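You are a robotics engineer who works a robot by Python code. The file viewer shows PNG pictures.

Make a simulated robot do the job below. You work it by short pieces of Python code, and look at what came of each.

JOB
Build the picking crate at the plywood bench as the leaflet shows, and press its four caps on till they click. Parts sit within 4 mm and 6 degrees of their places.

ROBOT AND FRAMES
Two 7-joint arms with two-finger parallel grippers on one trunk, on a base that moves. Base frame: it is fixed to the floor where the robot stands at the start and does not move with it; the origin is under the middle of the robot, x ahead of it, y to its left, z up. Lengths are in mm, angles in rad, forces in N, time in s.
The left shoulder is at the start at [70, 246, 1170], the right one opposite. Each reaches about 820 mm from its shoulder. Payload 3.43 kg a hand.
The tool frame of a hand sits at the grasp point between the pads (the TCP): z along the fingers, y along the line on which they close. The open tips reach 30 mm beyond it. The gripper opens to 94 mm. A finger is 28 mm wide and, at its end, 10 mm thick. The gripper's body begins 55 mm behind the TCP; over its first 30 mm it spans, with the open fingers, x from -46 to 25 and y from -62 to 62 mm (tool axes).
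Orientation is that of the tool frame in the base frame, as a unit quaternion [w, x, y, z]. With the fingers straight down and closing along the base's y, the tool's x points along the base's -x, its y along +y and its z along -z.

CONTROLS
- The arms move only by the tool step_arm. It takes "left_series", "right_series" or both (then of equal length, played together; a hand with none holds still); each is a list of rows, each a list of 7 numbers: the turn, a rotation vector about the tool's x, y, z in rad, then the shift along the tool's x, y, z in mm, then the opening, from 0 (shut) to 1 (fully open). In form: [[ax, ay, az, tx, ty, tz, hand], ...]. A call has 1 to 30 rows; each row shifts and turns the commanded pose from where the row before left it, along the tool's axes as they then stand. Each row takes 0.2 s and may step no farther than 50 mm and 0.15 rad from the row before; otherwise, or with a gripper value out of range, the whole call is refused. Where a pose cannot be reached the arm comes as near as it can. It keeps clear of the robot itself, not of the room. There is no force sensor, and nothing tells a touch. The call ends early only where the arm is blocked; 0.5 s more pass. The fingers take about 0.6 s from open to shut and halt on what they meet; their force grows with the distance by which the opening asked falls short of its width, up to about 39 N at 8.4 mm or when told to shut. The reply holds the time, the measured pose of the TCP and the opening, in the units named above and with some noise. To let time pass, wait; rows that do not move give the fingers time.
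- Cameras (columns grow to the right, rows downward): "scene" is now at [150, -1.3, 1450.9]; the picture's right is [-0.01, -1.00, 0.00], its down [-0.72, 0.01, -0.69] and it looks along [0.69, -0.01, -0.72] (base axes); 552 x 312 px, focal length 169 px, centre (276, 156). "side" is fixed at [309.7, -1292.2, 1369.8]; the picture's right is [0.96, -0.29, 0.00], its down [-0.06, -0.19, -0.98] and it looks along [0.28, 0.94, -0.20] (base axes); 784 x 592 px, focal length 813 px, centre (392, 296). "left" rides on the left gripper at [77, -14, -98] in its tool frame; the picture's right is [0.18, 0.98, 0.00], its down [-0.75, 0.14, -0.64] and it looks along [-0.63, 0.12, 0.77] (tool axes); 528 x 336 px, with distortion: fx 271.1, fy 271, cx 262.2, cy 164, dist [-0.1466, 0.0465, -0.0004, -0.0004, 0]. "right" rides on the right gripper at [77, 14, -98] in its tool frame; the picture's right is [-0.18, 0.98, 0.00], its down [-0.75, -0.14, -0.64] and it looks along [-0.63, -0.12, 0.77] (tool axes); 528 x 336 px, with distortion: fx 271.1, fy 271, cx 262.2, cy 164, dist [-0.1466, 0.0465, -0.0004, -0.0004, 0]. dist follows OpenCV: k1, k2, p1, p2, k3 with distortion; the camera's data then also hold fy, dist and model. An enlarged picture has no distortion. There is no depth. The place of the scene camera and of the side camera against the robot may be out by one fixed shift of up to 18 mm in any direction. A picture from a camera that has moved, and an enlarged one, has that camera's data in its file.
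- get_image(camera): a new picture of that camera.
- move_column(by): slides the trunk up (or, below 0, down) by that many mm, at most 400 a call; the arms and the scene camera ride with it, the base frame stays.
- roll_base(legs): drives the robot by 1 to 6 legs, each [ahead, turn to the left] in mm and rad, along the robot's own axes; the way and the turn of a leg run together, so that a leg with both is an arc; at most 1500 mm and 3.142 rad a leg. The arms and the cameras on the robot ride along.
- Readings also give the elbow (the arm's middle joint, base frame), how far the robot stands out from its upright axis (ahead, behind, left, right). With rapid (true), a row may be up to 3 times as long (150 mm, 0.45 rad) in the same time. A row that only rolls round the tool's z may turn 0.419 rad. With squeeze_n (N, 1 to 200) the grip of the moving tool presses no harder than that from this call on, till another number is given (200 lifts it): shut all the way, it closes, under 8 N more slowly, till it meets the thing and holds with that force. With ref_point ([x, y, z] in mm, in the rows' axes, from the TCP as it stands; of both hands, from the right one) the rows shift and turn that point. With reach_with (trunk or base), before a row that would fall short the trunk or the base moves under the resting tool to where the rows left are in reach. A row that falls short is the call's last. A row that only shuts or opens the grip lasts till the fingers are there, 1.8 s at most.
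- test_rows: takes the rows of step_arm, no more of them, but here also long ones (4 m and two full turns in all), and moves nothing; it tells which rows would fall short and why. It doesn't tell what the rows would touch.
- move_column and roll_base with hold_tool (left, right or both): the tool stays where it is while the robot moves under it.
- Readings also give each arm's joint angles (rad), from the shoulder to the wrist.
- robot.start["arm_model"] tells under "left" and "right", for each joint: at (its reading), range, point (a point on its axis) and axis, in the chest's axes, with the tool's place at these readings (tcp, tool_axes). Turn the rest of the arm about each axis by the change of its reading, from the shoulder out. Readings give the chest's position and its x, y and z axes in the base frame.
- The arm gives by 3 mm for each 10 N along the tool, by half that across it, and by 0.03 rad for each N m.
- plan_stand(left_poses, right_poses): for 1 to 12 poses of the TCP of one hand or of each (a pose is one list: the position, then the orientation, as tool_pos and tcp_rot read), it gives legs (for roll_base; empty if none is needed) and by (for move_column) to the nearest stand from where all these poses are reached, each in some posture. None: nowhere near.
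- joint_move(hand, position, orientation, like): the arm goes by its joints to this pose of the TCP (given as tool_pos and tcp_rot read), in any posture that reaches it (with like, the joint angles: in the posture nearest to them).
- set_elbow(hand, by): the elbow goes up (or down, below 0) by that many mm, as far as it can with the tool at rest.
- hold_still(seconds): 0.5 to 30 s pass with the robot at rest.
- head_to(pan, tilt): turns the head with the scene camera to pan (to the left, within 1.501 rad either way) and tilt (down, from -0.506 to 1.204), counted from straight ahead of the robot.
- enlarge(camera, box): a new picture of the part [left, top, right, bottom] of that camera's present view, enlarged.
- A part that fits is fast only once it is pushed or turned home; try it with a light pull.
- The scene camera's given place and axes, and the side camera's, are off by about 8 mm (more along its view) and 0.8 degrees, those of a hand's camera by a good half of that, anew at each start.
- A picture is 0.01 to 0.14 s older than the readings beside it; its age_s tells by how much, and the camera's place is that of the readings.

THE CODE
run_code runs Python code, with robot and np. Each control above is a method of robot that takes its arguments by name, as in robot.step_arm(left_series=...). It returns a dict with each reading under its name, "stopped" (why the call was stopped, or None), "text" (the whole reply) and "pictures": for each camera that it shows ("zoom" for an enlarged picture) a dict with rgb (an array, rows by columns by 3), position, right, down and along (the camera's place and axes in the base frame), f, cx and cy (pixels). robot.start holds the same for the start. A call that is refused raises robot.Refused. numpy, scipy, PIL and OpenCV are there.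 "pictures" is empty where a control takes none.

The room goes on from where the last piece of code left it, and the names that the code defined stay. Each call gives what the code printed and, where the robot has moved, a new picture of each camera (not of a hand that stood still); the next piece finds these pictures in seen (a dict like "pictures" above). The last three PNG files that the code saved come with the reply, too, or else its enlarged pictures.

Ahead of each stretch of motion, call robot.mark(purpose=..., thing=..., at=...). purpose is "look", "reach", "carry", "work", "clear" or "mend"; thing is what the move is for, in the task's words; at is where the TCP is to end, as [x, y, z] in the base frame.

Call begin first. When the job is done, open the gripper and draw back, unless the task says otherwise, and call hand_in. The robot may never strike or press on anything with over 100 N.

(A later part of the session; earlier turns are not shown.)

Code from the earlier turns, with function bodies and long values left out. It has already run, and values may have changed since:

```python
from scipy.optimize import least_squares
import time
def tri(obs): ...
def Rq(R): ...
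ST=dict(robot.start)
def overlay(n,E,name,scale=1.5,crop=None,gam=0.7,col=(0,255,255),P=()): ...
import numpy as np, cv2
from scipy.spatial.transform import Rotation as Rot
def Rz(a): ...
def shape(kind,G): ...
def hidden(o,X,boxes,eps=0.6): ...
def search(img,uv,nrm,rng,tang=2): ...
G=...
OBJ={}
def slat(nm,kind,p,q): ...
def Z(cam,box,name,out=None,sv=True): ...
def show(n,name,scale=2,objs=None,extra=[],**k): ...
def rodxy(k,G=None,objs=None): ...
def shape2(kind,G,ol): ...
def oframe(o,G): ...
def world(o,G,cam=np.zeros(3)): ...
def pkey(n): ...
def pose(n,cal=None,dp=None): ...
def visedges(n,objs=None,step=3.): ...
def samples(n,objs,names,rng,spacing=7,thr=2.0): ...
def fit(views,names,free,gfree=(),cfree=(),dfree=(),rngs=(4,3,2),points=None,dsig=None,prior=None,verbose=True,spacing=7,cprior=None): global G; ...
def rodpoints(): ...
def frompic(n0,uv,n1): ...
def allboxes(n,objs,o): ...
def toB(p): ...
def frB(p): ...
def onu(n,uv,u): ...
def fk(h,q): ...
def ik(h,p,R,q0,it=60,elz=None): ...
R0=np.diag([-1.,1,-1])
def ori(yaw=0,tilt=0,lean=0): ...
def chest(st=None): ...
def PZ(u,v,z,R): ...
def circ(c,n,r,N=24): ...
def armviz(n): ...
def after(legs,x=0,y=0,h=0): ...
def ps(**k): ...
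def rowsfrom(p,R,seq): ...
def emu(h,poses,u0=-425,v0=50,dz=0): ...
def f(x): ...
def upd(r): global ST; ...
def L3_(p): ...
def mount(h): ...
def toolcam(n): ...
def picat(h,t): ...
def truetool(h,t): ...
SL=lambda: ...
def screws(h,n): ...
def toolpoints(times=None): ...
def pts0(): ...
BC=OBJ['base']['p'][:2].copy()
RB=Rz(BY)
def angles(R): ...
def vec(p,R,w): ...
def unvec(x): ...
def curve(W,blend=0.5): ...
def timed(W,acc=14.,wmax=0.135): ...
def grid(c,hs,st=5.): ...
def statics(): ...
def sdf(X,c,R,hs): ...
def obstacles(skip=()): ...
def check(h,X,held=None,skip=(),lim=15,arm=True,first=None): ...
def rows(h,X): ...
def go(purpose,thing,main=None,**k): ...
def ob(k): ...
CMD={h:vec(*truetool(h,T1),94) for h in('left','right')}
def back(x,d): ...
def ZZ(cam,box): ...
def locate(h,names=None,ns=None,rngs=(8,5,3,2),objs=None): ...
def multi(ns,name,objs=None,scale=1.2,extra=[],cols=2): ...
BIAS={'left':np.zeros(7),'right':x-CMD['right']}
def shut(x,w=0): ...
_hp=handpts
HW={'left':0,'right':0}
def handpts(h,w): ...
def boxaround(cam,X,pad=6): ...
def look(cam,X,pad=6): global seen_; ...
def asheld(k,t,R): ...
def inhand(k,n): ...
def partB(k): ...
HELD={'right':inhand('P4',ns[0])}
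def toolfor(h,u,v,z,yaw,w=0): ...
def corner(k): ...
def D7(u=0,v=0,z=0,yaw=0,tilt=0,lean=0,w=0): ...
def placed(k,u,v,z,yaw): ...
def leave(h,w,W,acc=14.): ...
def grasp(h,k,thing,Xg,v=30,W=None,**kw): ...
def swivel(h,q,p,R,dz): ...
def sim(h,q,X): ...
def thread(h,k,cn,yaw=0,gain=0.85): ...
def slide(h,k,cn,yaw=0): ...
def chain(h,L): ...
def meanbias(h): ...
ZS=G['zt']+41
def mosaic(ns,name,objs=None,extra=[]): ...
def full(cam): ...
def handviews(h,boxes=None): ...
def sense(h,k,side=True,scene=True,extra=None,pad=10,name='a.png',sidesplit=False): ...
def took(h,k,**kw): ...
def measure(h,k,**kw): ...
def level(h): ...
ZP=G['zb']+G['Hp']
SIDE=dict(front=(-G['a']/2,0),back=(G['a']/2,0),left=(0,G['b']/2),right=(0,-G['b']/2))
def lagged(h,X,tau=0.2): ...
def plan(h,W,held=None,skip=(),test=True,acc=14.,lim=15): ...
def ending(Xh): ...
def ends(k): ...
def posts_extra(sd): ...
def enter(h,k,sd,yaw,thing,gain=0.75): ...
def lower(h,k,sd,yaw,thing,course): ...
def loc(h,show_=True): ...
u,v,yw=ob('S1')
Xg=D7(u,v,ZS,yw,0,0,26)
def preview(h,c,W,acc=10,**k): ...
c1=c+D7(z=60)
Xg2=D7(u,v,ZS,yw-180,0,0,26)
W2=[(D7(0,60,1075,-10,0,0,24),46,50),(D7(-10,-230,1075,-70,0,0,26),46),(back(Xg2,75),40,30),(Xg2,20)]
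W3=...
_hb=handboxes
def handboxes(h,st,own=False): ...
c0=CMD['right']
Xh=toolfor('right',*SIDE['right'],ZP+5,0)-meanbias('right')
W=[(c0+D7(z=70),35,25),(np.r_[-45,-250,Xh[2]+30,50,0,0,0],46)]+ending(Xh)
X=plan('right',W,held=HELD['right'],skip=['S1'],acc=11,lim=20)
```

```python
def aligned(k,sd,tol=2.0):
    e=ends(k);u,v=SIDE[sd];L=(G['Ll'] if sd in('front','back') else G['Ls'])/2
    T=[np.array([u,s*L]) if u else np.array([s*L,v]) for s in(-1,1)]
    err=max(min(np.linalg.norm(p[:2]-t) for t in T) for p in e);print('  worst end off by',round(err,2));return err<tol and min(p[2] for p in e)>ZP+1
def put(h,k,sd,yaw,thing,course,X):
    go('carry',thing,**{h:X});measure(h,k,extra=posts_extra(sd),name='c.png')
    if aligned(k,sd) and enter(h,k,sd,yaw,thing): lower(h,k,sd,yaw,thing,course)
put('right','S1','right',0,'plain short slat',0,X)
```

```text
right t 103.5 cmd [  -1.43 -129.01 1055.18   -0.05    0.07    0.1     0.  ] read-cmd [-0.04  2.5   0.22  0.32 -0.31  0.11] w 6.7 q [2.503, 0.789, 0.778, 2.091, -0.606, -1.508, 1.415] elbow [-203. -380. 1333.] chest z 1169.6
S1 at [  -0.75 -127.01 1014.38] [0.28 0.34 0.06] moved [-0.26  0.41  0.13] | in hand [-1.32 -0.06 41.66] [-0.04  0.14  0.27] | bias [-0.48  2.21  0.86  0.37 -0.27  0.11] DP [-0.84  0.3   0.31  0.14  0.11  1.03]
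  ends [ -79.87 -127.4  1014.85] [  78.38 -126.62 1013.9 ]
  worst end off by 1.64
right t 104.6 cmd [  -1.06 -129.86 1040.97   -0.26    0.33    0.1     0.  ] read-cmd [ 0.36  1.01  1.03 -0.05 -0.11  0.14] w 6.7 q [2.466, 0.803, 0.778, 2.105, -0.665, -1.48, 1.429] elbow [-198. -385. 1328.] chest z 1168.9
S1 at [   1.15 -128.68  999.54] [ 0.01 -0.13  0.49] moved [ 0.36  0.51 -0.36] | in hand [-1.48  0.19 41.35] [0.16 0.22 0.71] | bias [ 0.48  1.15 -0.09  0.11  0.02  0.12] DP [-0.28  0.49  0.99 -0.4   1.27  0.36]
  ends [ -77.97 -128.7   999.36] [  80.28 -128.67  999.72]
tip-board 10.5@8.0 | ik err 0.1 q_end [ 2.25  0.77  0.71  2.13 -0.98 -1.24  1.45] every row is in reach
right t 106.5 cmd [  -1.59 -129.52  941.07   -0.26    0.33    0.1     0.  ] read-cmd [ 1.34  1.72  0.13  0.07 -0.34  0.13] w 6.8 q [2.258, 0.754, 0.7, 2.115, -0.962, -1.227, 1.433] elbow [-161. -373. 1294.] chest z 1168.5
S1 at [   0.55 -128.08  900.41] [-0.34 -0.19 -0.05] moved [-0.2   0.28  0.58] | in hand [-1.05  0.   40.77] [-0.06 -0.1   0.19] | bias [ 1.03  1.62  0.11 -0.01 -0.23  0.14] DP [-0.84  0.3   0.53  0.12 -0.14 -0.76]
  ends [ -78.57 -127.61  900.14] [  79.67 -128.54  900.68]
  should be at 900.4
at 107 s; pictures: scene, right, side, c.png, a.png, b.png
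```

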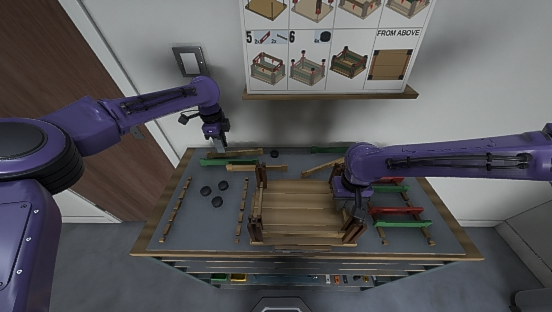

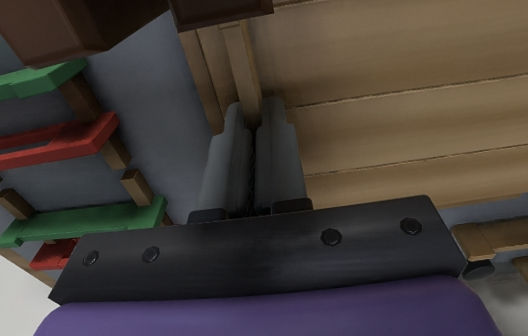

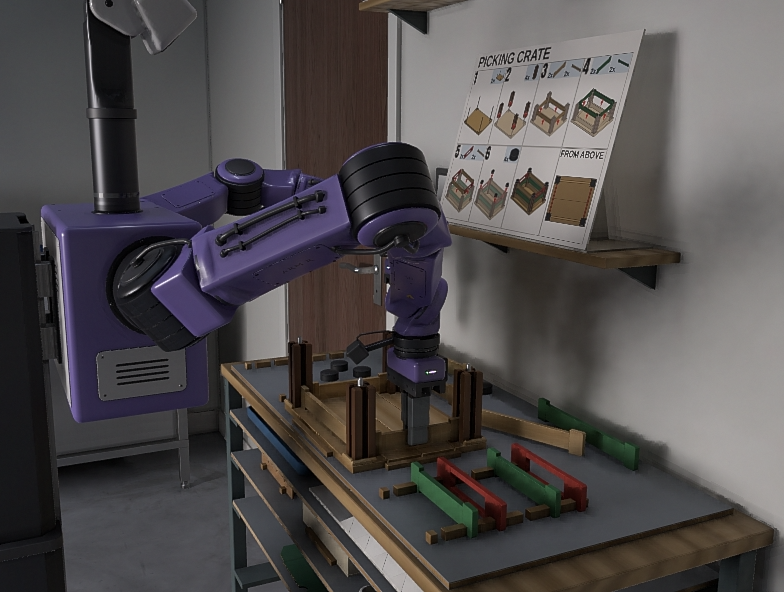

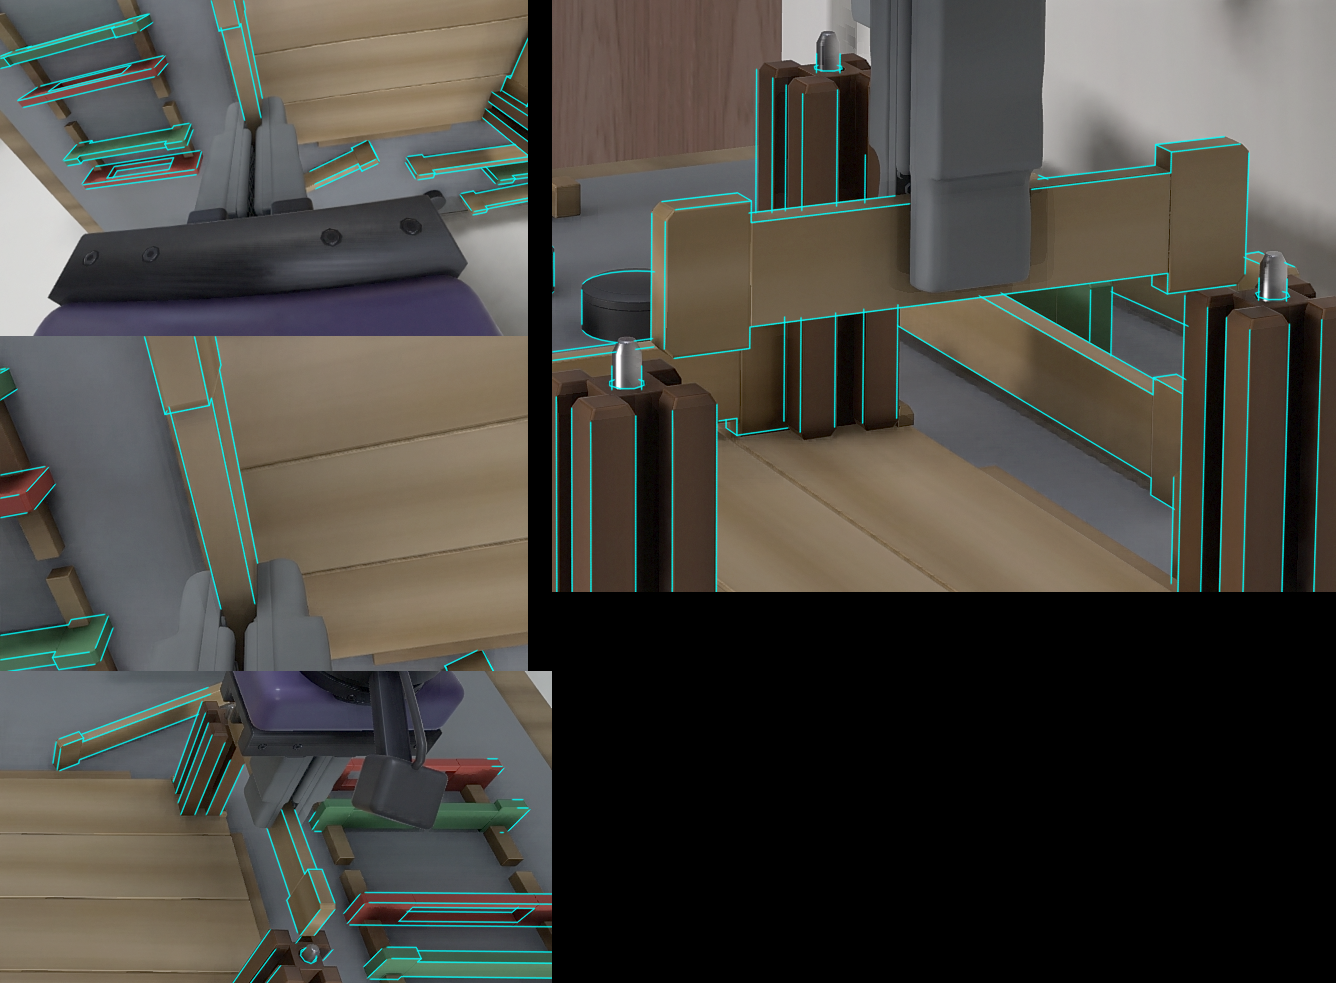

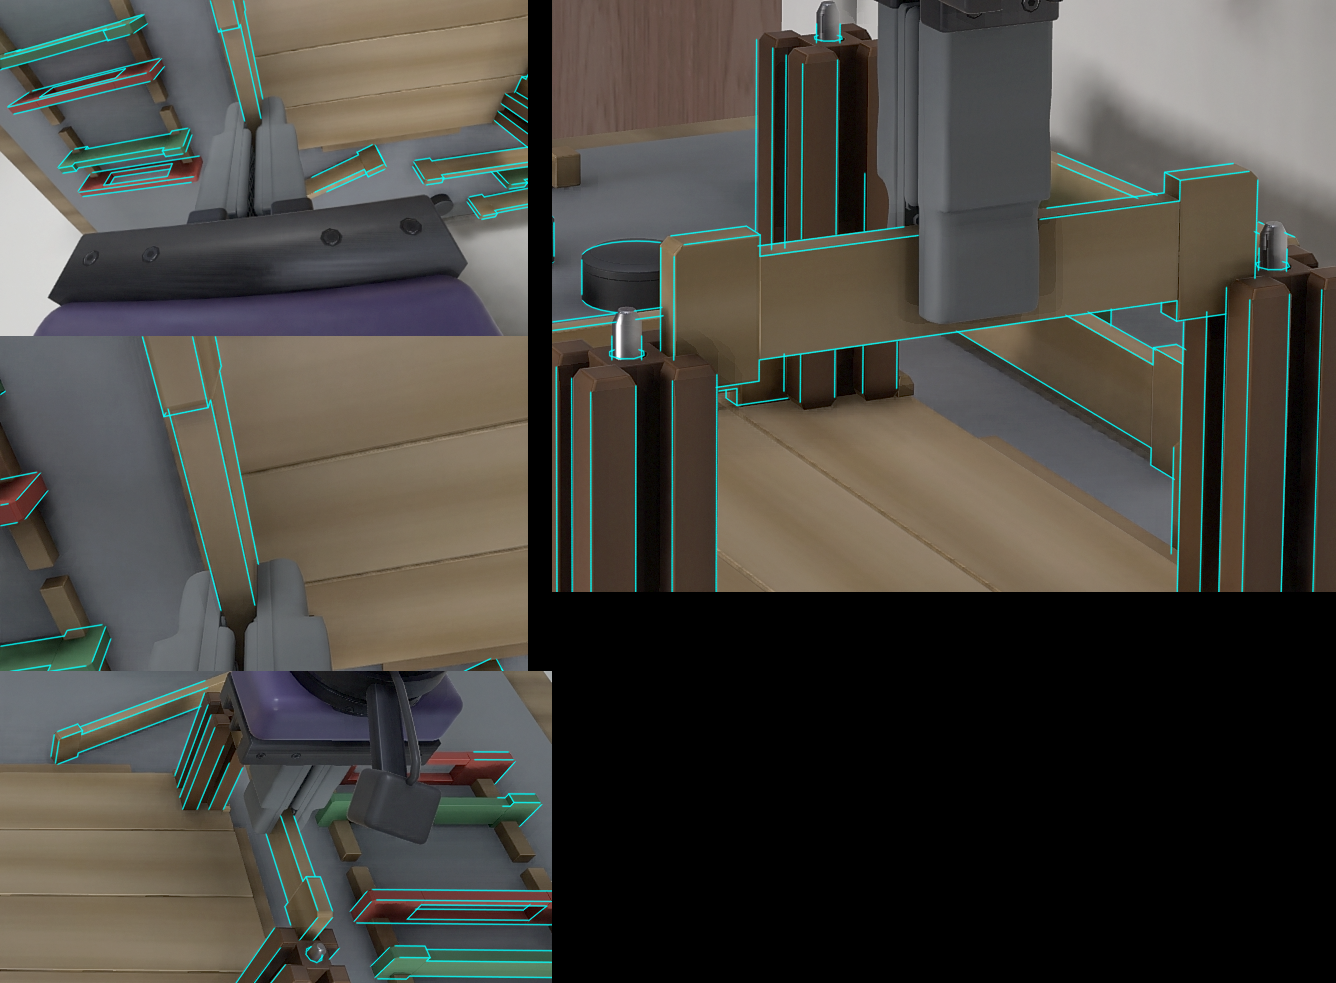

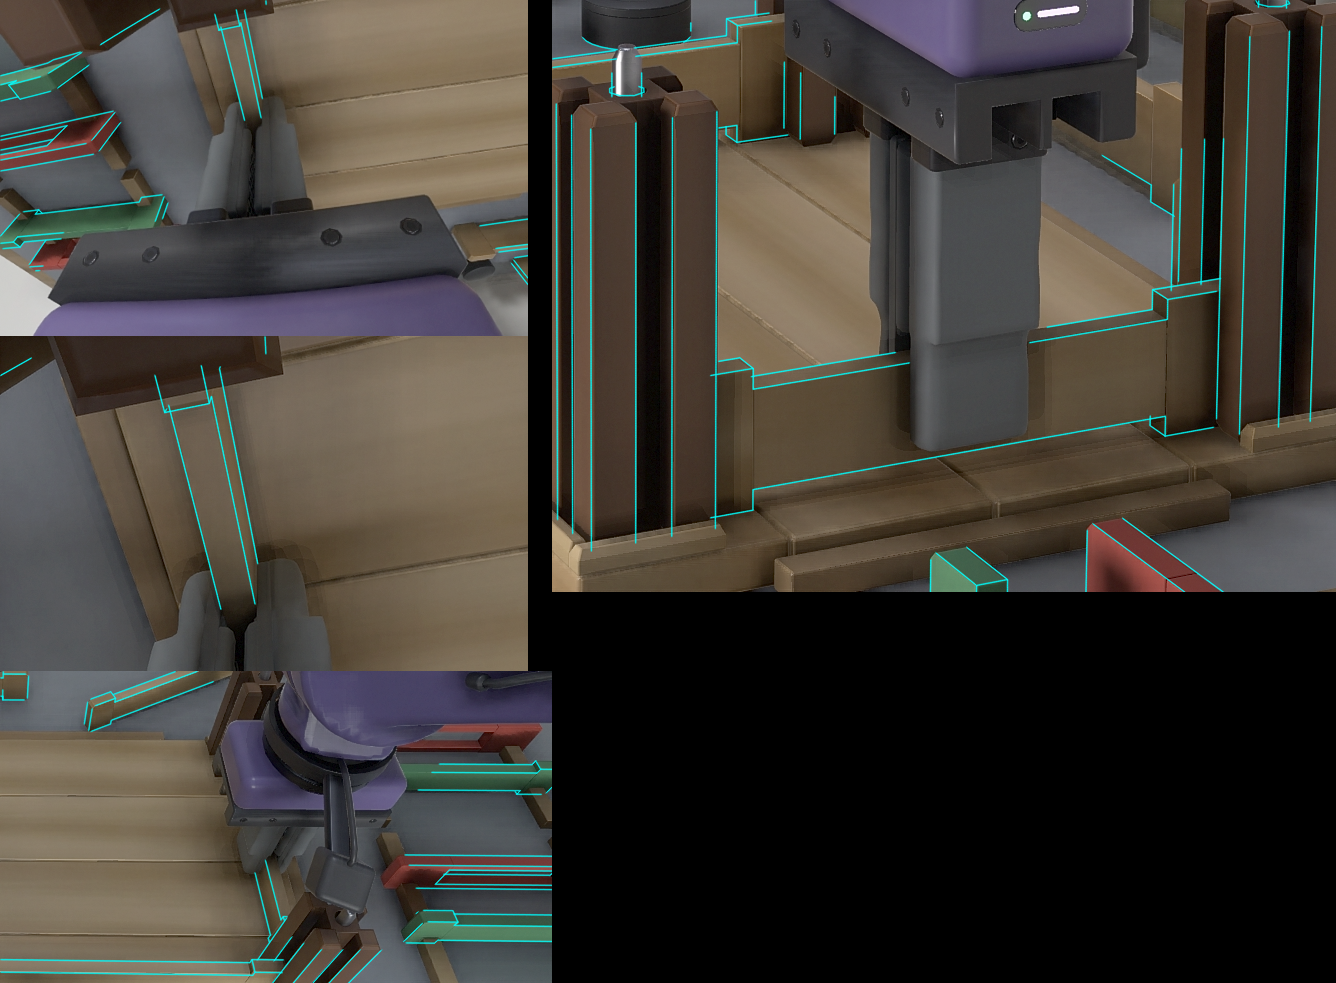

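```python
placed('S1',*SIDE['right'],G['zb'],0)
a=tri([('sdW',np.array([46,355])/1.5),('sW',(44,108))]);print('shelf FL bottom',toB(a[0]),a[1])
nS=ZZ('scene',[330,70,430,126]);nS2=ZZ('side',[560,230,691,329])
E=[(frB([181,-308,z]),frB([181,169,z])) for z in(1185,1199)]+[(frB([181,-308,z]),frB([311,-308,z])) for z in(1185,1199)]+[(frB([181,-308,1185]),frB([181,-308,1199])),(frB([311,-266,1185]),frB([311,-266,1140])),(frB([215,-266,1185]),frB([311,-266,1140]))]
overlay(nS,E,'a.png',2);overlay(nS2,E,'b.png',1.4)
u,v,yw=ob('L4')
def slatgrip(k,flip,tilt,lean=0,off=0,w=26,h0=41):
    u,v,yw=ob(k);d=np.array([np.cos(np.radians(yw)),np.sin(np.radians(yw))]);x=D7(u+off*d[0],v+off*d[1],0,yw-180*flip,tilt,lean,w)
    z=RB.T@unvec(x)[1][:,2];hz=h0+(14*abs(np.sin(np.radians(tilt)))-6*(1-np.cos(np.radians(tilt))))*0.8
    x[2]=G['zt']+hz;x[:2]-=z[:2]*(hz-22)/abs(z[2]);return x
def heldfrom(k,x):
    p,R=unvec(x);t,Ro=oframe(OBJ[k],G);return (OBJ[k]['kind'],(t-p)@R,R.T@Ro)
for flip,tilt,off in((0,0,0),(0,-15,0),(0,-25,0),(0,-20,15),(1,0,0),(1,0,30)):
    x=slatgrip('L4',flip,tilt,0,off);HELD['right']=heldfrom('L4',x);xp=toolfor('right',*SIDE['back'],G['zb'],90,26)
    print(flip,tilt,off,x,'\n   grasp',check('right',np.array([x]),skip=['L4'],lim=40,first=x),'\n   place',check('right',np.array([xp]),skip=['L4'],lim=25,first=xp))
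```

```text
shelf FL bottom [ 180.84  168.98 1185.14] [0.18 0.18]
0 0 0 [ 178.1  -124.02  929.04  114.48    0.      0.     26.  ] 
   grasp tip-mat 11.0@0.0, wrist-shelf 17.0@0.0, body-P4 18.2@0.0, forearm-shelf 24.4@0.0, body-rods 30.8@0.0, wrist-leaflet 32.6@0.0, finger-P4 37.4@0.0 | ik err 0.0 q_end [ 1.72  0.54  1.19  1.27 -0.89 -1.57 -0.83] 
   place tip-board 11.0@0.0, tip-mat 23.4@0.0 | ik err 0.0 q_end [ 1.83  0.4   1.15  1.58 -0.89 -1.49 -0.03]
0 -15 0 [ 175.69 -118.72  931.77  114.48  -15.      0.     26.  ] 
   grasp tip-mat 11.1@0.0, body-P4 12.5@0.0, wrist-shelf 24.9@0.0, body-rods 29.0@0.0, finger-P4 29.6@0.0, forearm-shelf 34.9@0.0, flange-P4 38.1@0.0, finger-mat 39.9@0.0 | ik err 0.0 q_end [ 1.77  0.46  1.11  1.35 -1.06 -1.64 -0.62] 
   place tip-board 11.1@0.0, tip-mat 23.5@0.0 | ik err 0.0 q_end [ 1.85  0.21  1.1   1.45 -0.8  -1.74  0.13]
0 -25 0 [ 173.61 -114.14  933.32  114.48  -25.      0.     26.  ] 
   grasp tip-mat 12.2@0.0, body-P4 12.5@0.0, body-rods 29.0@0.0, finger-P4 29.5@0.0, flange-P4 38.1@0.0, finger-mat 38.9@0.0, wrist-shelf 39.8@0.0 | ik err 0.0 q_end [ 1.8   0.38  1.06  1.38 -1.13 -1.71 -0.47] 
   place tip-board 12.2@0.0, body-P3 18.9@0.0, tip-mat 24.6@0.0 | ik err 0.0 q_end [ 1.85  0.07  1.05  1.34 -0.72 -1.92  0.22]
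0 -20 15 [ 168.49 -102.9   932.58  114.48  -20.      0.     26.  ] 
   grasp tip-mat 11.6@0.0, body-P4 12.5@0.0, body-rods 29.0@0.0, finger-P4 29.5@0.0, wrist-shelf 34.3@0.0, tip-board 35.8@0.0, finger-board 37.6@0.0, finger-mat 39.4@0.0, tip-P4 39.8@0.0 | ik err 0.0 q_end [ 1.79  0.4   1.09  1.38 -1.09 -1.68 -0.51] 
   place tip-board 11.6@0.0, body-P3 15.7@0.0, tip-mat 24.0@0.0, body-rods 24.2@0.0 | ik err 0.0 q_end [ 1.84  0.09  1.09  1.35 -0.74 -1.84  0.18]
1 0 0 [ 178.1  -124.02  929.04  -65.52    0.      0.     26.  ] 
   grasp tip-mat 11.0@0.0, wrist-shelf 17.0@0.0, forearm-shelf 17.6@0.0, body-P4 18.2@0.0, body-rods 30.8@0.0, wrist-leaflet 32.6@0.0, forearm-leaflet 34.6@0.0, finger-P4 37.4@0.0 | ik err 0.0 q_end [ 2.    0.35  0.67  1.27 -0.53 -1.26  2.06] 
   place tip-board 11.0@0.0, tip-mat 23.4@0.0 | ik err 0.0 q_end [ 2.19  0.12  0.65  1.58 -0.47 -1.07  2.75]
1 0 30 [165.68 -96.71 929.04 -65.52   0.     0.    26.  ] 
   grasp tip-mat 11.0@0.0, body-P4 12.7@0.0, wrist-shelf 18.5@0.0, forearm-shelf 23.0@0.0, tip-board 28.9@0.0, body-rods 29.1@0.0, finger-P4 29.5@0.0, wrist-leaflet 35.0@0.0, finger-board 36.7@0.0, tip-P4 39.5@0.0, flange-P4 39.8@0.0, forearm-leaflet 39.8@0.0 | ik err 0.0 q_end [ 2.02  0.31  0.68  1.32 -0.54 -1.23  2.12] 
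   place tip-board 11.0@0.0, cam-rods 16.2@0.0, tip-mat 23.4@0.0, cam-P3 23.7@0.0 | ik err 0.0 q_end [ 2.17  0.04  0.68  1.51 -0.44 -1.09  2.78]
at 107 s; pictures: a.png, b.png
```

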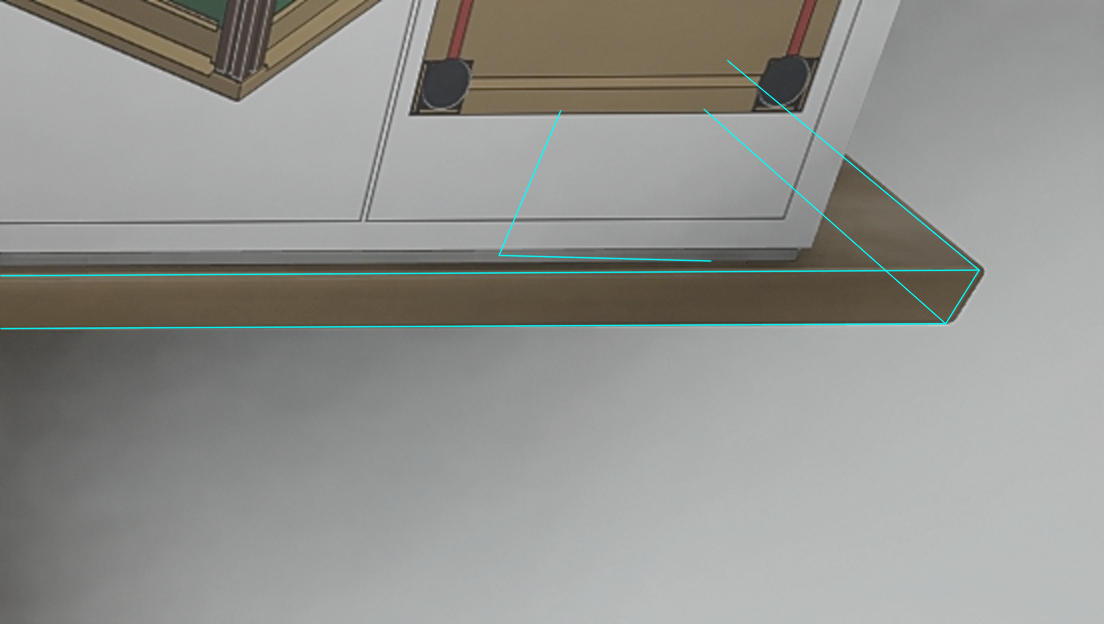

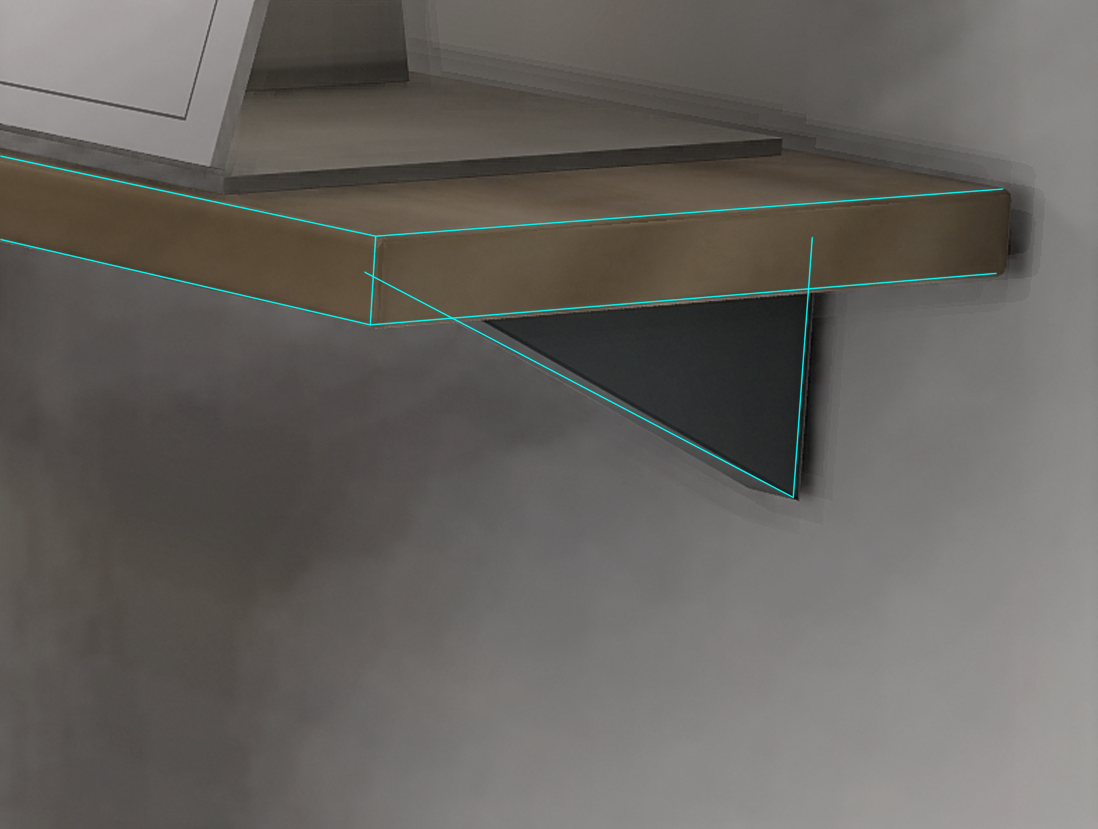

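```python
BRV=[-258,121]
_st=statics
def statics():
    B=_st();B['bracket']=[(c_,R_,np.array([h_[0],11,h_[2]])) for c_,R_,h_ in B['bracket']];return B
MARG=dict(shelf=24,leaflet=24,wall=16,bracket=20,switch=25,rods=14,P1=14,P2=14,P3=14,P4=14,mat=12,board=12,rackpeg=8)
def optimise(h,x0,W,held=None,skip=(),target=None,freeidx=None,dims=(0,1,2,3,4,5),N=46,marg={},wsm=1.0,nfev=40):
    B=obstacles(skip);W=[list(w) for w in W];freeidx=range(len(W)-1) if freeidx is None else freeidx
    HP=None
    if held:
        bs=[([0,0,7],[16,16,7])] if held[0]=='cap' else shape(held[0],G)[1]
        HP=np.vstack([grid(c,np.array(hh),9) for c,hh in bs])@held[2].T+held[1]
    def local(w):
        L=[(np.vstack([grid([0,s*(w/2+5),15],[14,5,15],10) for s in(-1,1)]+[grid([0,s*(w/2+9),-32],[15,9,32],11) for s in(-1,1)]),0),(np.vstack([grid([0,0,-80],[25,50,25],12.5),grid([-35,0,-80],[11,30,20],12)]),0)]
        Pn=_hp(h,w);L+=[Pn[k] for k in('cam','boom','flange','wrist')]
        if HP is not None: L.append((HP,0))
        return np.vstack([a for a,r_ in L]),np.concatenate([np.full(len(a),r_) for a,r_ in L]),np.cumsum([0]+[len(a) for a,r_ in L])[:-1]
    LP,LR,seg=local(max(W[-1][0][6],HW[h]));S=np.array([1,1,1,3.,3.,3.])
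    def path(z):
        for j,i in enumerate(freeidx):
            x=np.array(W[i][0],float);x[list(dims)]=z[j*len(dims):(j+1)*len(dims)];W[i][0]=x
        P,_=curve([(x0,46)]+W);s=np.r_[0,np.cumsum(np.linalg.norm(np.diff(P[:,:6],axis=0)*S,axis=1)+1e-9)]
        t=s[-1]*(1-np.cos(np.linspace(0,np.pi,N)))/2*0.6+0.4*np.linspace(0,s[-1],N)
        return np.stack([np.interp(t,s,P[:,k]) for k in range(7)],1),t
    def pts_(X):
        Rs=RB@R0@Rot.from_euler('ZYX',np.radians(X[:,3:6]*[-1,-1,1])).as_matrix();p=np.c_[X[:,:2]@RB[:2,:2].T+BC,X[:,2]]
        return np.einsum('nij,mj->nmi',Rs,LP)+p[:,None]
    z0=np.concatenate([np.array(W[i][0],float)[list(dims)] for i in freeidx]);Q=pts_(path(z0)[0]).reshape(-1,3)[::7]
    B={k:L for k,L in B.items() if min(sdf(Q,*bx).min() for bx in L)<90}
    def res(z):
        X,t=path(z);Q=pts_(X);r=[]
        for k,L in B.items():
            d=np.min([sdf(Q.reshape(-1,3),*bx) for bx in L],0).reshape(N,-1)-LR;d=np.minimum.reduceat(d,seg,axis=1)
            m=marg.get(k,MARG.get(k,10));sl=0.0 if k==target else 0.35
            me=np.minimum(m,np.minimum(d[0]+sl*t[:,None]+(t[:,None]>0)*(k==target)*t[:,None]*0.05,d[-1]+sl*(t[-1]-t)[:,None]+(k==target)*(t[-1]-t)[:,None]*0.03))
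            r.append(np.maximum(me-d,0).ravel())
        Wp=np.array([x0]+[w[0] for w in W])[:,:6]*S;dW=np.diff(Wp,axis=0)
        return np.concatenate(r+[0.035*wsm*dW.ravel(),0.025*wsm*np.diff(dW,axis=0).ravel()])
    s_=least_squares(res,z0,x_scale=np.tile((1/S)[list(dims)],len(list(freeidx)))*10,max_nfev=nfev,diff_step=None);path(s_.x)
    for w in W: print('   wp',np.array(w[0]).round(0),w[1:])
    return [tuple(w) for w in W]
Xg=slatgrip('L4',0,-15,0,0,w=30);HW['right']=0
c1=shut(CMD['right'],24)+D7(z=60)
W=[(D7(10,-100,1075,30,0,0,26),46),(D7(90,-20,1030,105,-15,8,30),46),(D7(150,-62,962,114.5,-15,3,30),22),(Xg,14)]
t0=time.time();W=optimise('right',c1,W,target='L4');print(time.time()-t0)
X=preview('right',c1,W,lim=25)
```

```text
wp [ 33. -70. 990.  36. -13.   4.  26.] [46]
   wp [ 96. -47. 976.  71. -26.   4.  30.] [46]
   wp [155. -61. 961.  99. -30.   1.  30.] [22]
   wp [ 176. -119.  932.  114.  -15.    0.   30.] [14]
77.090078830719
28 tip-L4 9.3@24.3, tip-mat 11.1@28.0, body-P4 12.5@28.0, finger-L4 14.3@28.0, finger-P4 17.1@6.3, tip-P4 18.8@9.3, wrist-shelf 23.9@18.0 | ik err 0.0 q_end [ 1.71  0.48  1.21  1.35 -1.1  -1.71 -0.59]
[[   2.39    0.79    0.74    2.12   -0.78   -1.37    1.4     0.03 -185.17 -379.47 1314.07   -0.72 -128.03 1000.79    0.65]
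 [   2.34    0.73    0.78    2.06   -0.72   -1.41    1.3     0.   -170.51 -366.55 1312.5     5.51 -117.74  998.82    7.02]
 [   2.24    0.62    0.85    1.93   -0.64   -1.51    1.11    0.   -143.93 -338.41 1307.69   18.37  -98.8   994.92   19.32]
 [   2.15    0.49    0.91    1.78   -0.57   -1.64    0.92    0.   -117.95 -302.53 1299.18   35.02  -79.04  990.21   33.54]
 [   2.07    0.36    0.95    1.63   -0.54   -1.77    0.74    0.    -98.29 -266.49 1287.41   54.99  -63.02  985.13   47.79]
 [   2.      0.26    0.97    1.49   -0.57   -1.89    0.55    0.    -85.17 -237.19 1272.47   79.55  -54.17  979.54   61.63]
 [   1.94    0.21    0.99    1.4    -0.63   -1.95    0.38    0.    -78.06 -221.41 1258.69  101.38  -51.48  974.43   73.06]
 [   1.9     0.19    1.02    1.34   -0.71   -1.98    0.24    0.    -73.99 -215.3  1247.28  119.46  -52.73  970.02   82.1 ]
 [   1.86    0.19    1.04    1.31   -0.79   -1.97    0.1     0.    -71.63 -216.34 1237.99  134.17  -57.    965.79   89.31]
 [   1.83    0.23    1.07    1.31   -0.88   -1.94   -0.03    0.    -70.9  -227.83 1229.46  146.29  -65.91  959.95   95.75]
 [   1.8     0.29    1.11    1.33   -0.97   -1.88   -0.17    0.    -71.92 -244.74 1221.17  155.93  -77.57  953.25  101.33]
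 [   1.77    0.36    1.14    1.35   -1.03   -1.82   -0.3     0.    -74.48 -262.76 1212.83  163.58  -90.36  946.34  106.11]
 [   1.74    0.42    1.18    1.36   -1.08   -1.77   -0.43    0.    -78.12 -279.6  1204.49  169.75 -103.42  939.54  110.24]
 [   1.71    0.47    1.21    1.35   -1.1    -1.72   -0.56    0.    -82.19 -293.95 1196.49  174.73 -116.05  933.12  113.77]]
at 107 s; pictures: none, as the robot has not moved
```

```python
Win=W;HELD['right']=heldfrom('L4',Xg);HW['right']=7
Xh=toolfor('right',*SIDE['back'],ZP+5,90);xg=shut(Xg)
Wo=[(xg+D7(-3,6,14),14),(D7(150,-50,975,105,-15,5),25),(D7(135,-5,1075,92,-15,3),35)]+ending(Xh)
t0=time.time();Wo=optimise('right',xg,Wo,held=HELD['right'],skip=['L4'],freeidx=[0,1,2],dims=(0,1,2,3,5),N=40,nfev=25);print(time.time()-t0)
X=timed([(xg,46)]+Wo,acc=10);print(len(X),check('right',X,HELD['right'],['L4'],lim=25,first=xg));print(X[:,:6]);HW['right']=0
```

```text
wp [173. -76. 949. 112. -15.  10.   0.] [14]
   wp [144. -47. 995. 106. -15.  11.   0.] [25]
   wp [ 114.  -21. 1051.   98.  -15.    6.    0.] [35]
   wp [  88.    6. 1085.   90.  -15.    0.    0.] [46, 16]
   wp [  88.    6. 1058.   90.  -15.    0.    0.] [8]
77.27554392814636
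14 held-mat 0.0@0.0, held-P4 5.1@14.0, held-P3 5.1@14.0, held-rods 5.3@13.0, tip-mat 11.1@0.0, body-P4 12.5@0.0, held-board 15.1@0.0, wrist-shelf 23.5@2.3 | ik err 0.1 q_end [ 2.1   0.2   1.1   1.43 -0.51 -1.9   0.11]
[[ 175.45 -114.75  933.41  114.25  -15.      0.92]
 [ 174.54 -104.82  937.87  113.65  -15.      3.15]
 [ 172.62  -92.6   944.34  112.77  -15.      5.73]
 [ 168.56  -78.1   954.17  111.42  -15.      8.41]
 [ 160.77  -64.08  968.35  109.45  -15.     10.18]
 [ 148.91  -52.33  987.28  106.8   -15.     10.25]
 [ 135.64  -39.94 1010.34  103.49  -15.      9.19]
 [ 120.76  -26.48 1037.69   99.41  -15.      6.77]
 [ 106.25  -12.62 1060.85   95.29  -15.      3.95]
 [  96.22   -2.48 1074.27   92.38  -15.      1.79]
 [  90.49    3.35 1079.26   90.71  -15.      0.53]
 [  88.09    5.78 1071.2    90.01  -15.      0.01]
 [  88.05    5.82 1063.17   90.    -15.      0.  ]
 [  88.05    5.82 1057.92   90.    -15.      0.  ]]
at 107 s; pictures: none, as the robot has not moved
```

```python
X=leave('right',24,[(c1,35)])
r=go('clear','plain short slat',right=X)
BIAS['right']=meanbias('right');print(BIAS['right'])
X=plan('right',Win,acc=10,lim=22)
```

```text
right 5 rows: tip-S1 6.6@0.0, tip-board 10.5@0.0, finger-S1 11.8@0.0, cam-rods 13.9@0.0 | ik err 0.0 q_end [ 2.4   0.8   0.73  2.13 -0.79 -1.37  1.42]
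   every row is in reach
right t 108.3 cmd [  -1.59 -129.52 1001.07   -0.26    0.33    0.1    24.  ] read-cmd [ 1.01  0.86 -0.17  0.07 -0.23  0.14] w 23.8 q [2.384, 0.798, 0.754, 2.129, -0.789, -1.382, 1.438] elbow [-182. -383. 1313.] chest z 1169.0
[ 0.46  1.05  0.12  0.   -0.04 -0.06  0.  ]
right 28 rows: tip-L4 9.3@24.3, tip-mat 11.1@28.0, body-P4 12.5@28.0, finger-L4 14.3@28.0, finger-P4 17.1@6.3, tip-P4 18.8@9.3 | ik err 0.0 q_end [ 1.7   0.49  1.23  1.35 -1.11 -1.72 -0.58]
   lagged, before the end: tip-L4 9.3@24.7, body-P4 12.6@24.0, finger-P4 16.4@7.3, tip-P4 17.5@10.3, finger-L4 18.2@26.0, tip-mat 18.5@26.0
   every row is in reach
at 108 s; pictures: scene, right, side
```

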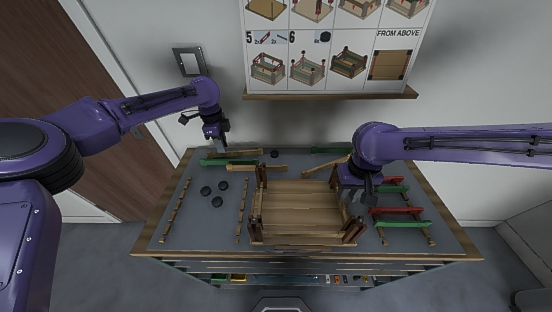

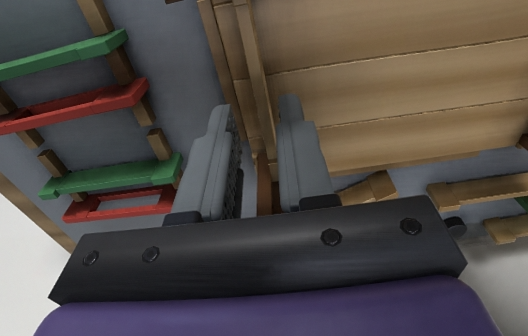

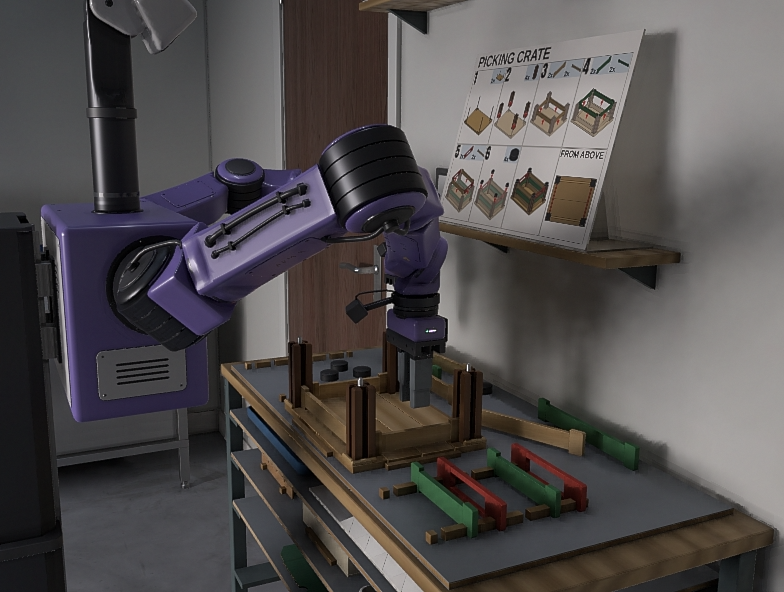

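```python
def grasp(h,k,thing,Xg,v=30,W=None,**kw):
    X=timed([(CMD[h],46)]+(W or [])+[(Xg-BIAS[h],v)],acc=10);X=np.vstack([X,X[-1:],shut(X[-1])]) if len(X)<=28 else np.vstack([X,shut(X[-1])])
    go('reach',thing,**{h:X},**kw);HW[h]=ST[h+'_gripper_width'];return took(h,k)
grasp('right','L4','plain long slat',Xg,14,Win[:-1]);
```

```text
right t 114.9 cmd [ 175.23 -119.77  931.65  114.47  -14.96    0.06    0.  ] read-cmd [ 0.18  1.71 -0.85 -0.07 -0.11 -0.08] w 7.1 q [1.696, 0.482, 1.218, 1.349, -1.114, -1.71, -0.583] elbow [ -79. -297. 1195.] chest z 1171.1
L4 at [ 177.94 -123.88  888.06] [114.33   0.08   0.63] moved [0.19 0.09 0.02] | in hand [-5.33  0.19 42.6 ] [ -0.04 -14.93   0.67] | bias [ 0.43  1.32 -1.07 -0.11 -0.05 -0.03] DP [-1.43 -1.12 -1.41  0.89 -0.93 -0.65]
at 115 s; pictures: scene, right, side, a.png
```

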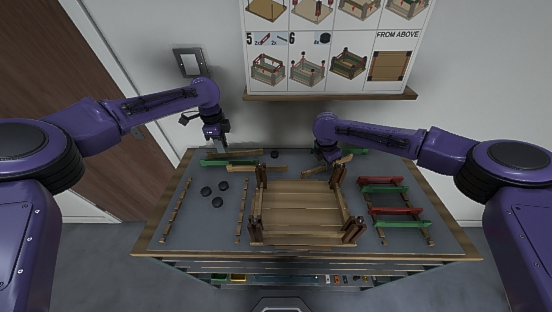

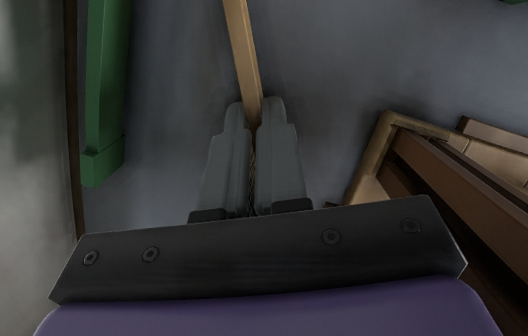

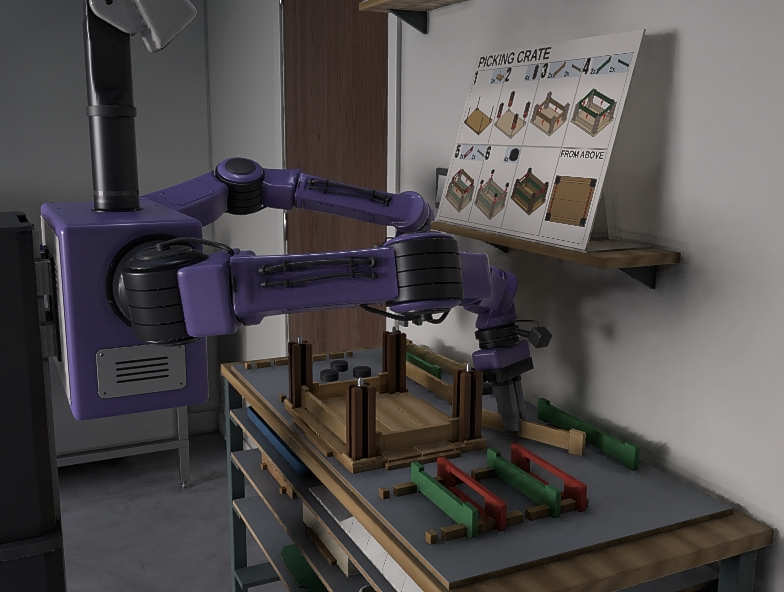

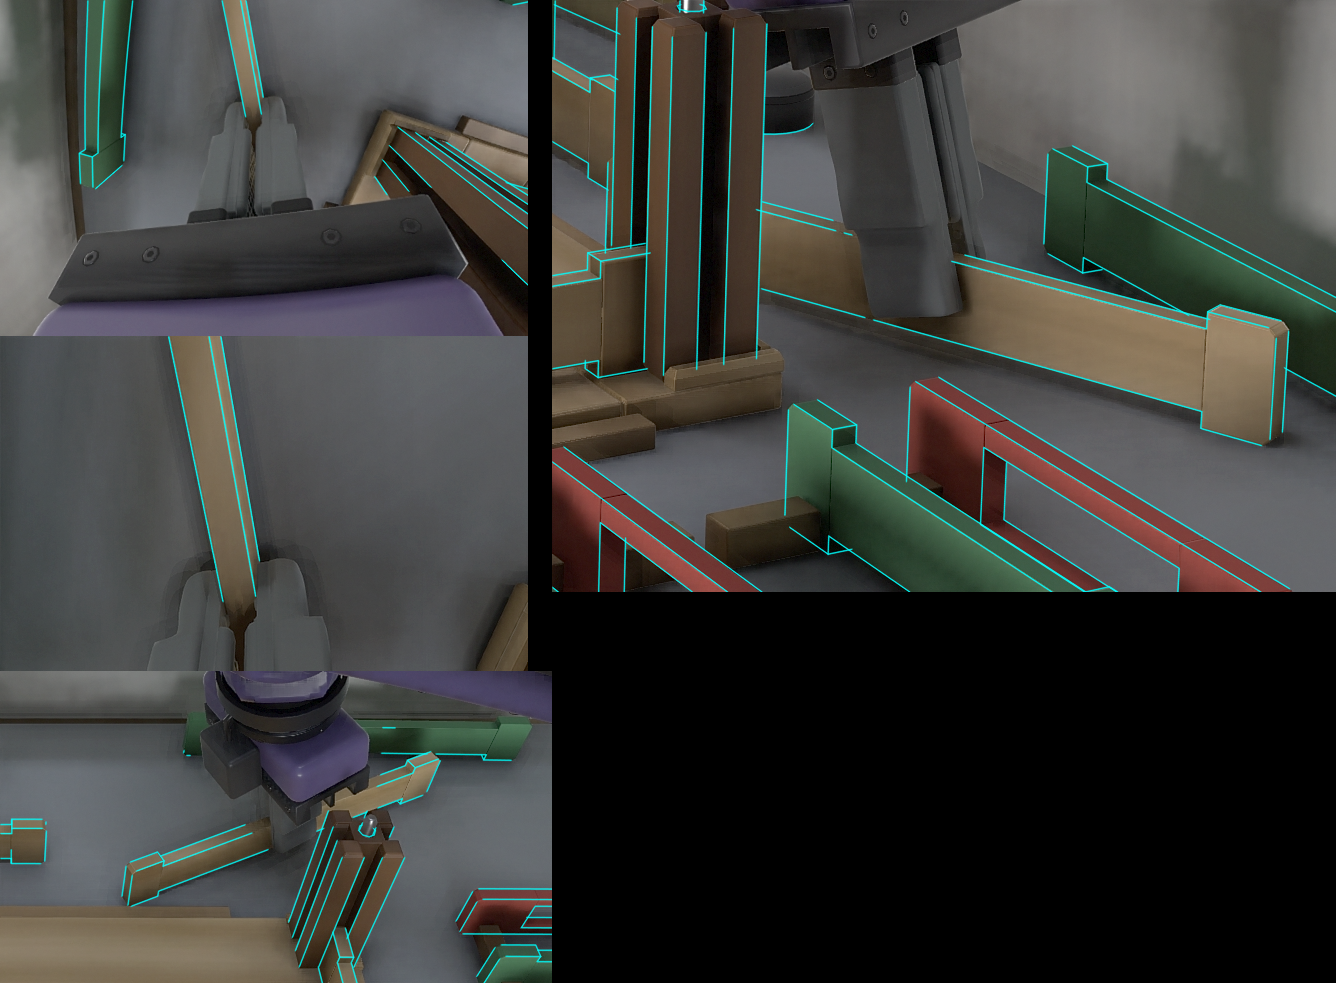

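```python
_st2=statics
def statics():
    B=_st2();B['jig']=[(frB([s*115,0,890]),RB,np.array([5,78,8.])) for s in(-1,1)]+[(frB([0,s*155,890]),RB,np.array([5+50,5,8.])) for s in(-1,1)];return B
level('right');c0=CMD['right']
Xh=toolfor('right',*SIDE['back'],ZP+5,90)-meanbias('right');print(Xh)
W=[(c0+D7(0,2,7),10,5)]+Wo[:3]+ending(Xh);W[1]=(W[1][0]+D7(z=2),16)
X=plan('right',W,held=HELD['right'],skip=['L4'],acc=10,lim=25);print(X[:,:6])
```

```text
[  87.57    4.76 1056.67   90.05  -14.89    0.06    0.  ]
right 15 rows: held-mat 1.0@0.0, held-rods 4.3@14.7, held-jig 4.8@0.0, held-P4 4.9@15.0, held-P3 5.0@15.0, tip-mat 11.0@0.0, body-P4 11.6@0.0, held-board 14.8@0.0, wrist-shelf 19.0@2.0 | ik err 0.0 q_end [ 2.03  0.23  1.18  1.44 -0.55 -1.97  0.17]
   lagged, before the end: held-mat 1.0@0.0, held-jig 4.8@0.0, held-rods 10.1@12.7, tip-mat 11.0@0.0, body-P4 11.6@0.0, held-P4 13.0@11.3, held-P3 13.7@11.0, held-board 14.8@0.0, wrist-shelf 20.0@3.0
   every row is in reach
[[ 175.22 -117.97  936.63  114.45  -14.96    0.15]
 [ 174.89 -109.53  941.07  114.02  -14.97    2.01]
 [ 174.45  -99.22  944.09  113.45  -14.98    4.46]
 [ 173.23  -87.91  948.33  112.69  -14.99    6.98]
 [ 167.96  -73.85  958.25  111.13  -15.      9.32]
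 [ 158.29  -61.41  973.24  108.91  -15.     10.3 ]
 [ 146.2   -49.75  992.17  106.15  -15.     10.13]
 [ 132.96  -37.51 1015.26  102.78  -15.      8.83]
 [ 118.18  -24.18 1042.01   98.69  -14.99    6.31]
 [ 104.45  -11.4  1062.69   94.83  -14.96    3.63]
 [  95.06   -2.42 1074.45   92.17  -14.92    1.65]
 [  89.71    2.71 1077.89   90.65  -14.9     0.51]
 [  87.59    4.74 1069.35   90.05  -14.89    0.06]
 [  87.57    4.76 1061.69   90.05  -14.89    0.06]
 [  87.57    4.76 1056.67   90.05  -14.89    0.06]]
at 115 s; pictures: scene, side
```

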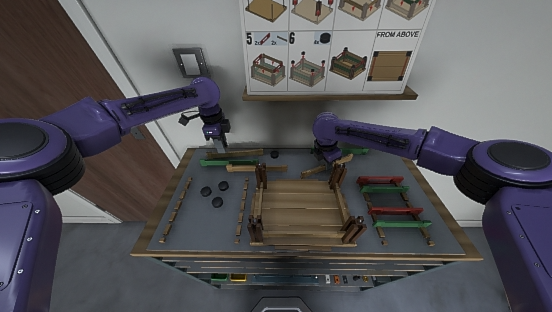

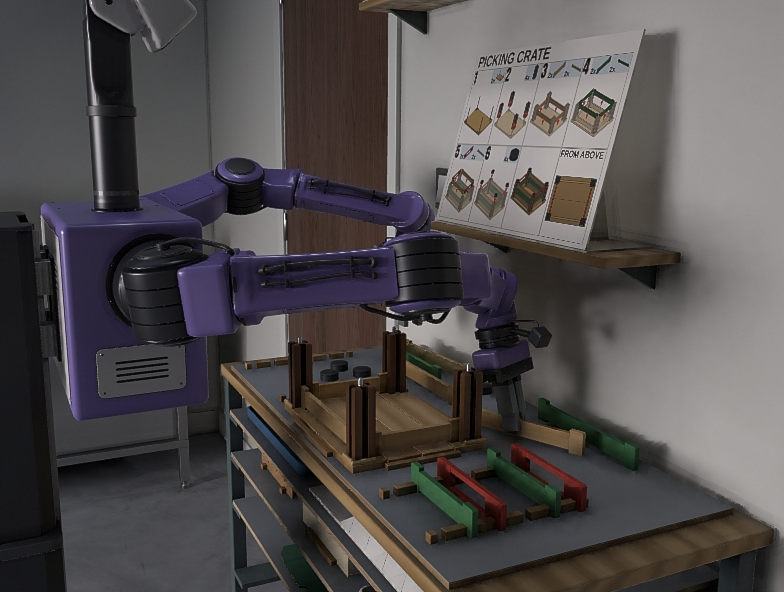

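```python
W[2]=(W[2][0],22);W[3]=(W[3][0]+D7(z=10),26);W[4]=(W[4][0]+D7(z=3),24,16)
X=plan('right',W,held=HELD['right'],skip=['L4'],acc=10,lim=22)
put('right','L4','back',90,'plain long slat',0,X)
```

```text
right 16 rows: held-mat 1.0@0.0, held-rods 4.3@15.7, held-jig 4.8@0.0, held-P4 4.9@16.0, held-P3 5.0@16.0, tip-mat 11.0@0.0, body-P4 11.6@0.0, held-board 14.8@0.0, wrist-shelf 19.2@2.0 | ik err 0.1 q_end [ 2.03  0.23  1.18  1.44 -0.55 -1.97  0.17]
   lagged, before the end: held-mat 1.0@0.0, held-jig 4.8@0.0, tip-mat 11.0@0.0, body-P4 11.6@0.0, held-rods 13.2@14.0, held-board 14.8@0.0, held-P3 17.6@11.7, held-P4 18.7@11.7, wrist-shelf 20.0@3.0
   every row is in reach
right t 118.7 cmd [  87.57    4.76 1056.67   90.05  -14.89    0.06    0.  ] read-cmd [ 0.07  1.72 -0.07  0.06  0.07 -0.17] w 7.1 q [2.042, 0.225, 1.171, 1.435, -0.545, -1.967, 0.166] elbow [ -90. -226. 1289.] chest z 1169.9
L4 at [  87.47    0.51 1013.55] [90.09 -0.14  0.22] moved [ 0.1   0.31 -0.56] | in hand [-5.61 -0.97 43.28] [  0.04 -14.97   0.15] | bias [-1.03  1.41  0.15  0.01  0.05 -0.12] DP [-0.47  0.8  -1.9  -0.02 -0.59  1.06]
  ends [  87.65 -118.72 1013.27] [  87.29  119.73 1013.83]
  worst end off by 0.91
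right t 119.9 cmd [  87.94    4.46 1043.29   89.97  -14.99    0.06    0.  ] read-cmd [ 0.85  1.55  1.51  0.13  0.17 -0.17] w 7.0 q [2.021, 0.223, 1.162, 1.44, -0.574, -1.937, 0.159] elbow [ -90. -226. 1285.] chest z 1169.9
L4 at [  88.12    0.57 1001.  ] [90.14 -0.14  0.06] moved [0.45 1.37 0.2 ] | in hand [-5.45 -0.51 43.34] [  0.07 -15.    -0.04] | bias [-0.27  1.97  1.01  0.12  0.13 -0.14] DP [ 0.23 -0.27 -1.12  0.78  1.31  1.74]
  ends [  88.4  -118.65 1000.72] [  87.83  119.8  1001.29]
tip-board 8.9@8.0 | ik err 0.0 q_end [ 1.84  0.22  1.11  1.46 -0.82 -1.75  0.13] every row is in reach
right t 121.8 cmd [ 87.88   4.22 941.9   89.97 -14.99   0.06   0.  ] read-cmd [ 0.53 -0.08  1.2   0.21  0.08 -0.11] w 7.1 q [1.834, 0.215, 1.119, 1.45, -0.812, -1.765, 0.138] elbow [ -71. -223. 1234.] chest z 1168.6
L4 at [ 87.13  -0.23 901.06] [89.89  0.15  0.21] moved [0.92 1.67 1.79] | in hand [-4.38  0.12 41.  ] [ -0.16 -14.8    0.26] | bias [-0.65  1.89 -0.1   0.07  0.04 -0.04] DP [-0.79  0.03 -0.1   0.   -0.43 -0.35]
  ends [  86.89 -119.45  901.37] [ 87.36 119.   900.75]
  should be at 900.4
at 122 s; pictures: scene, right, side, c.png, a.png, b.png
```

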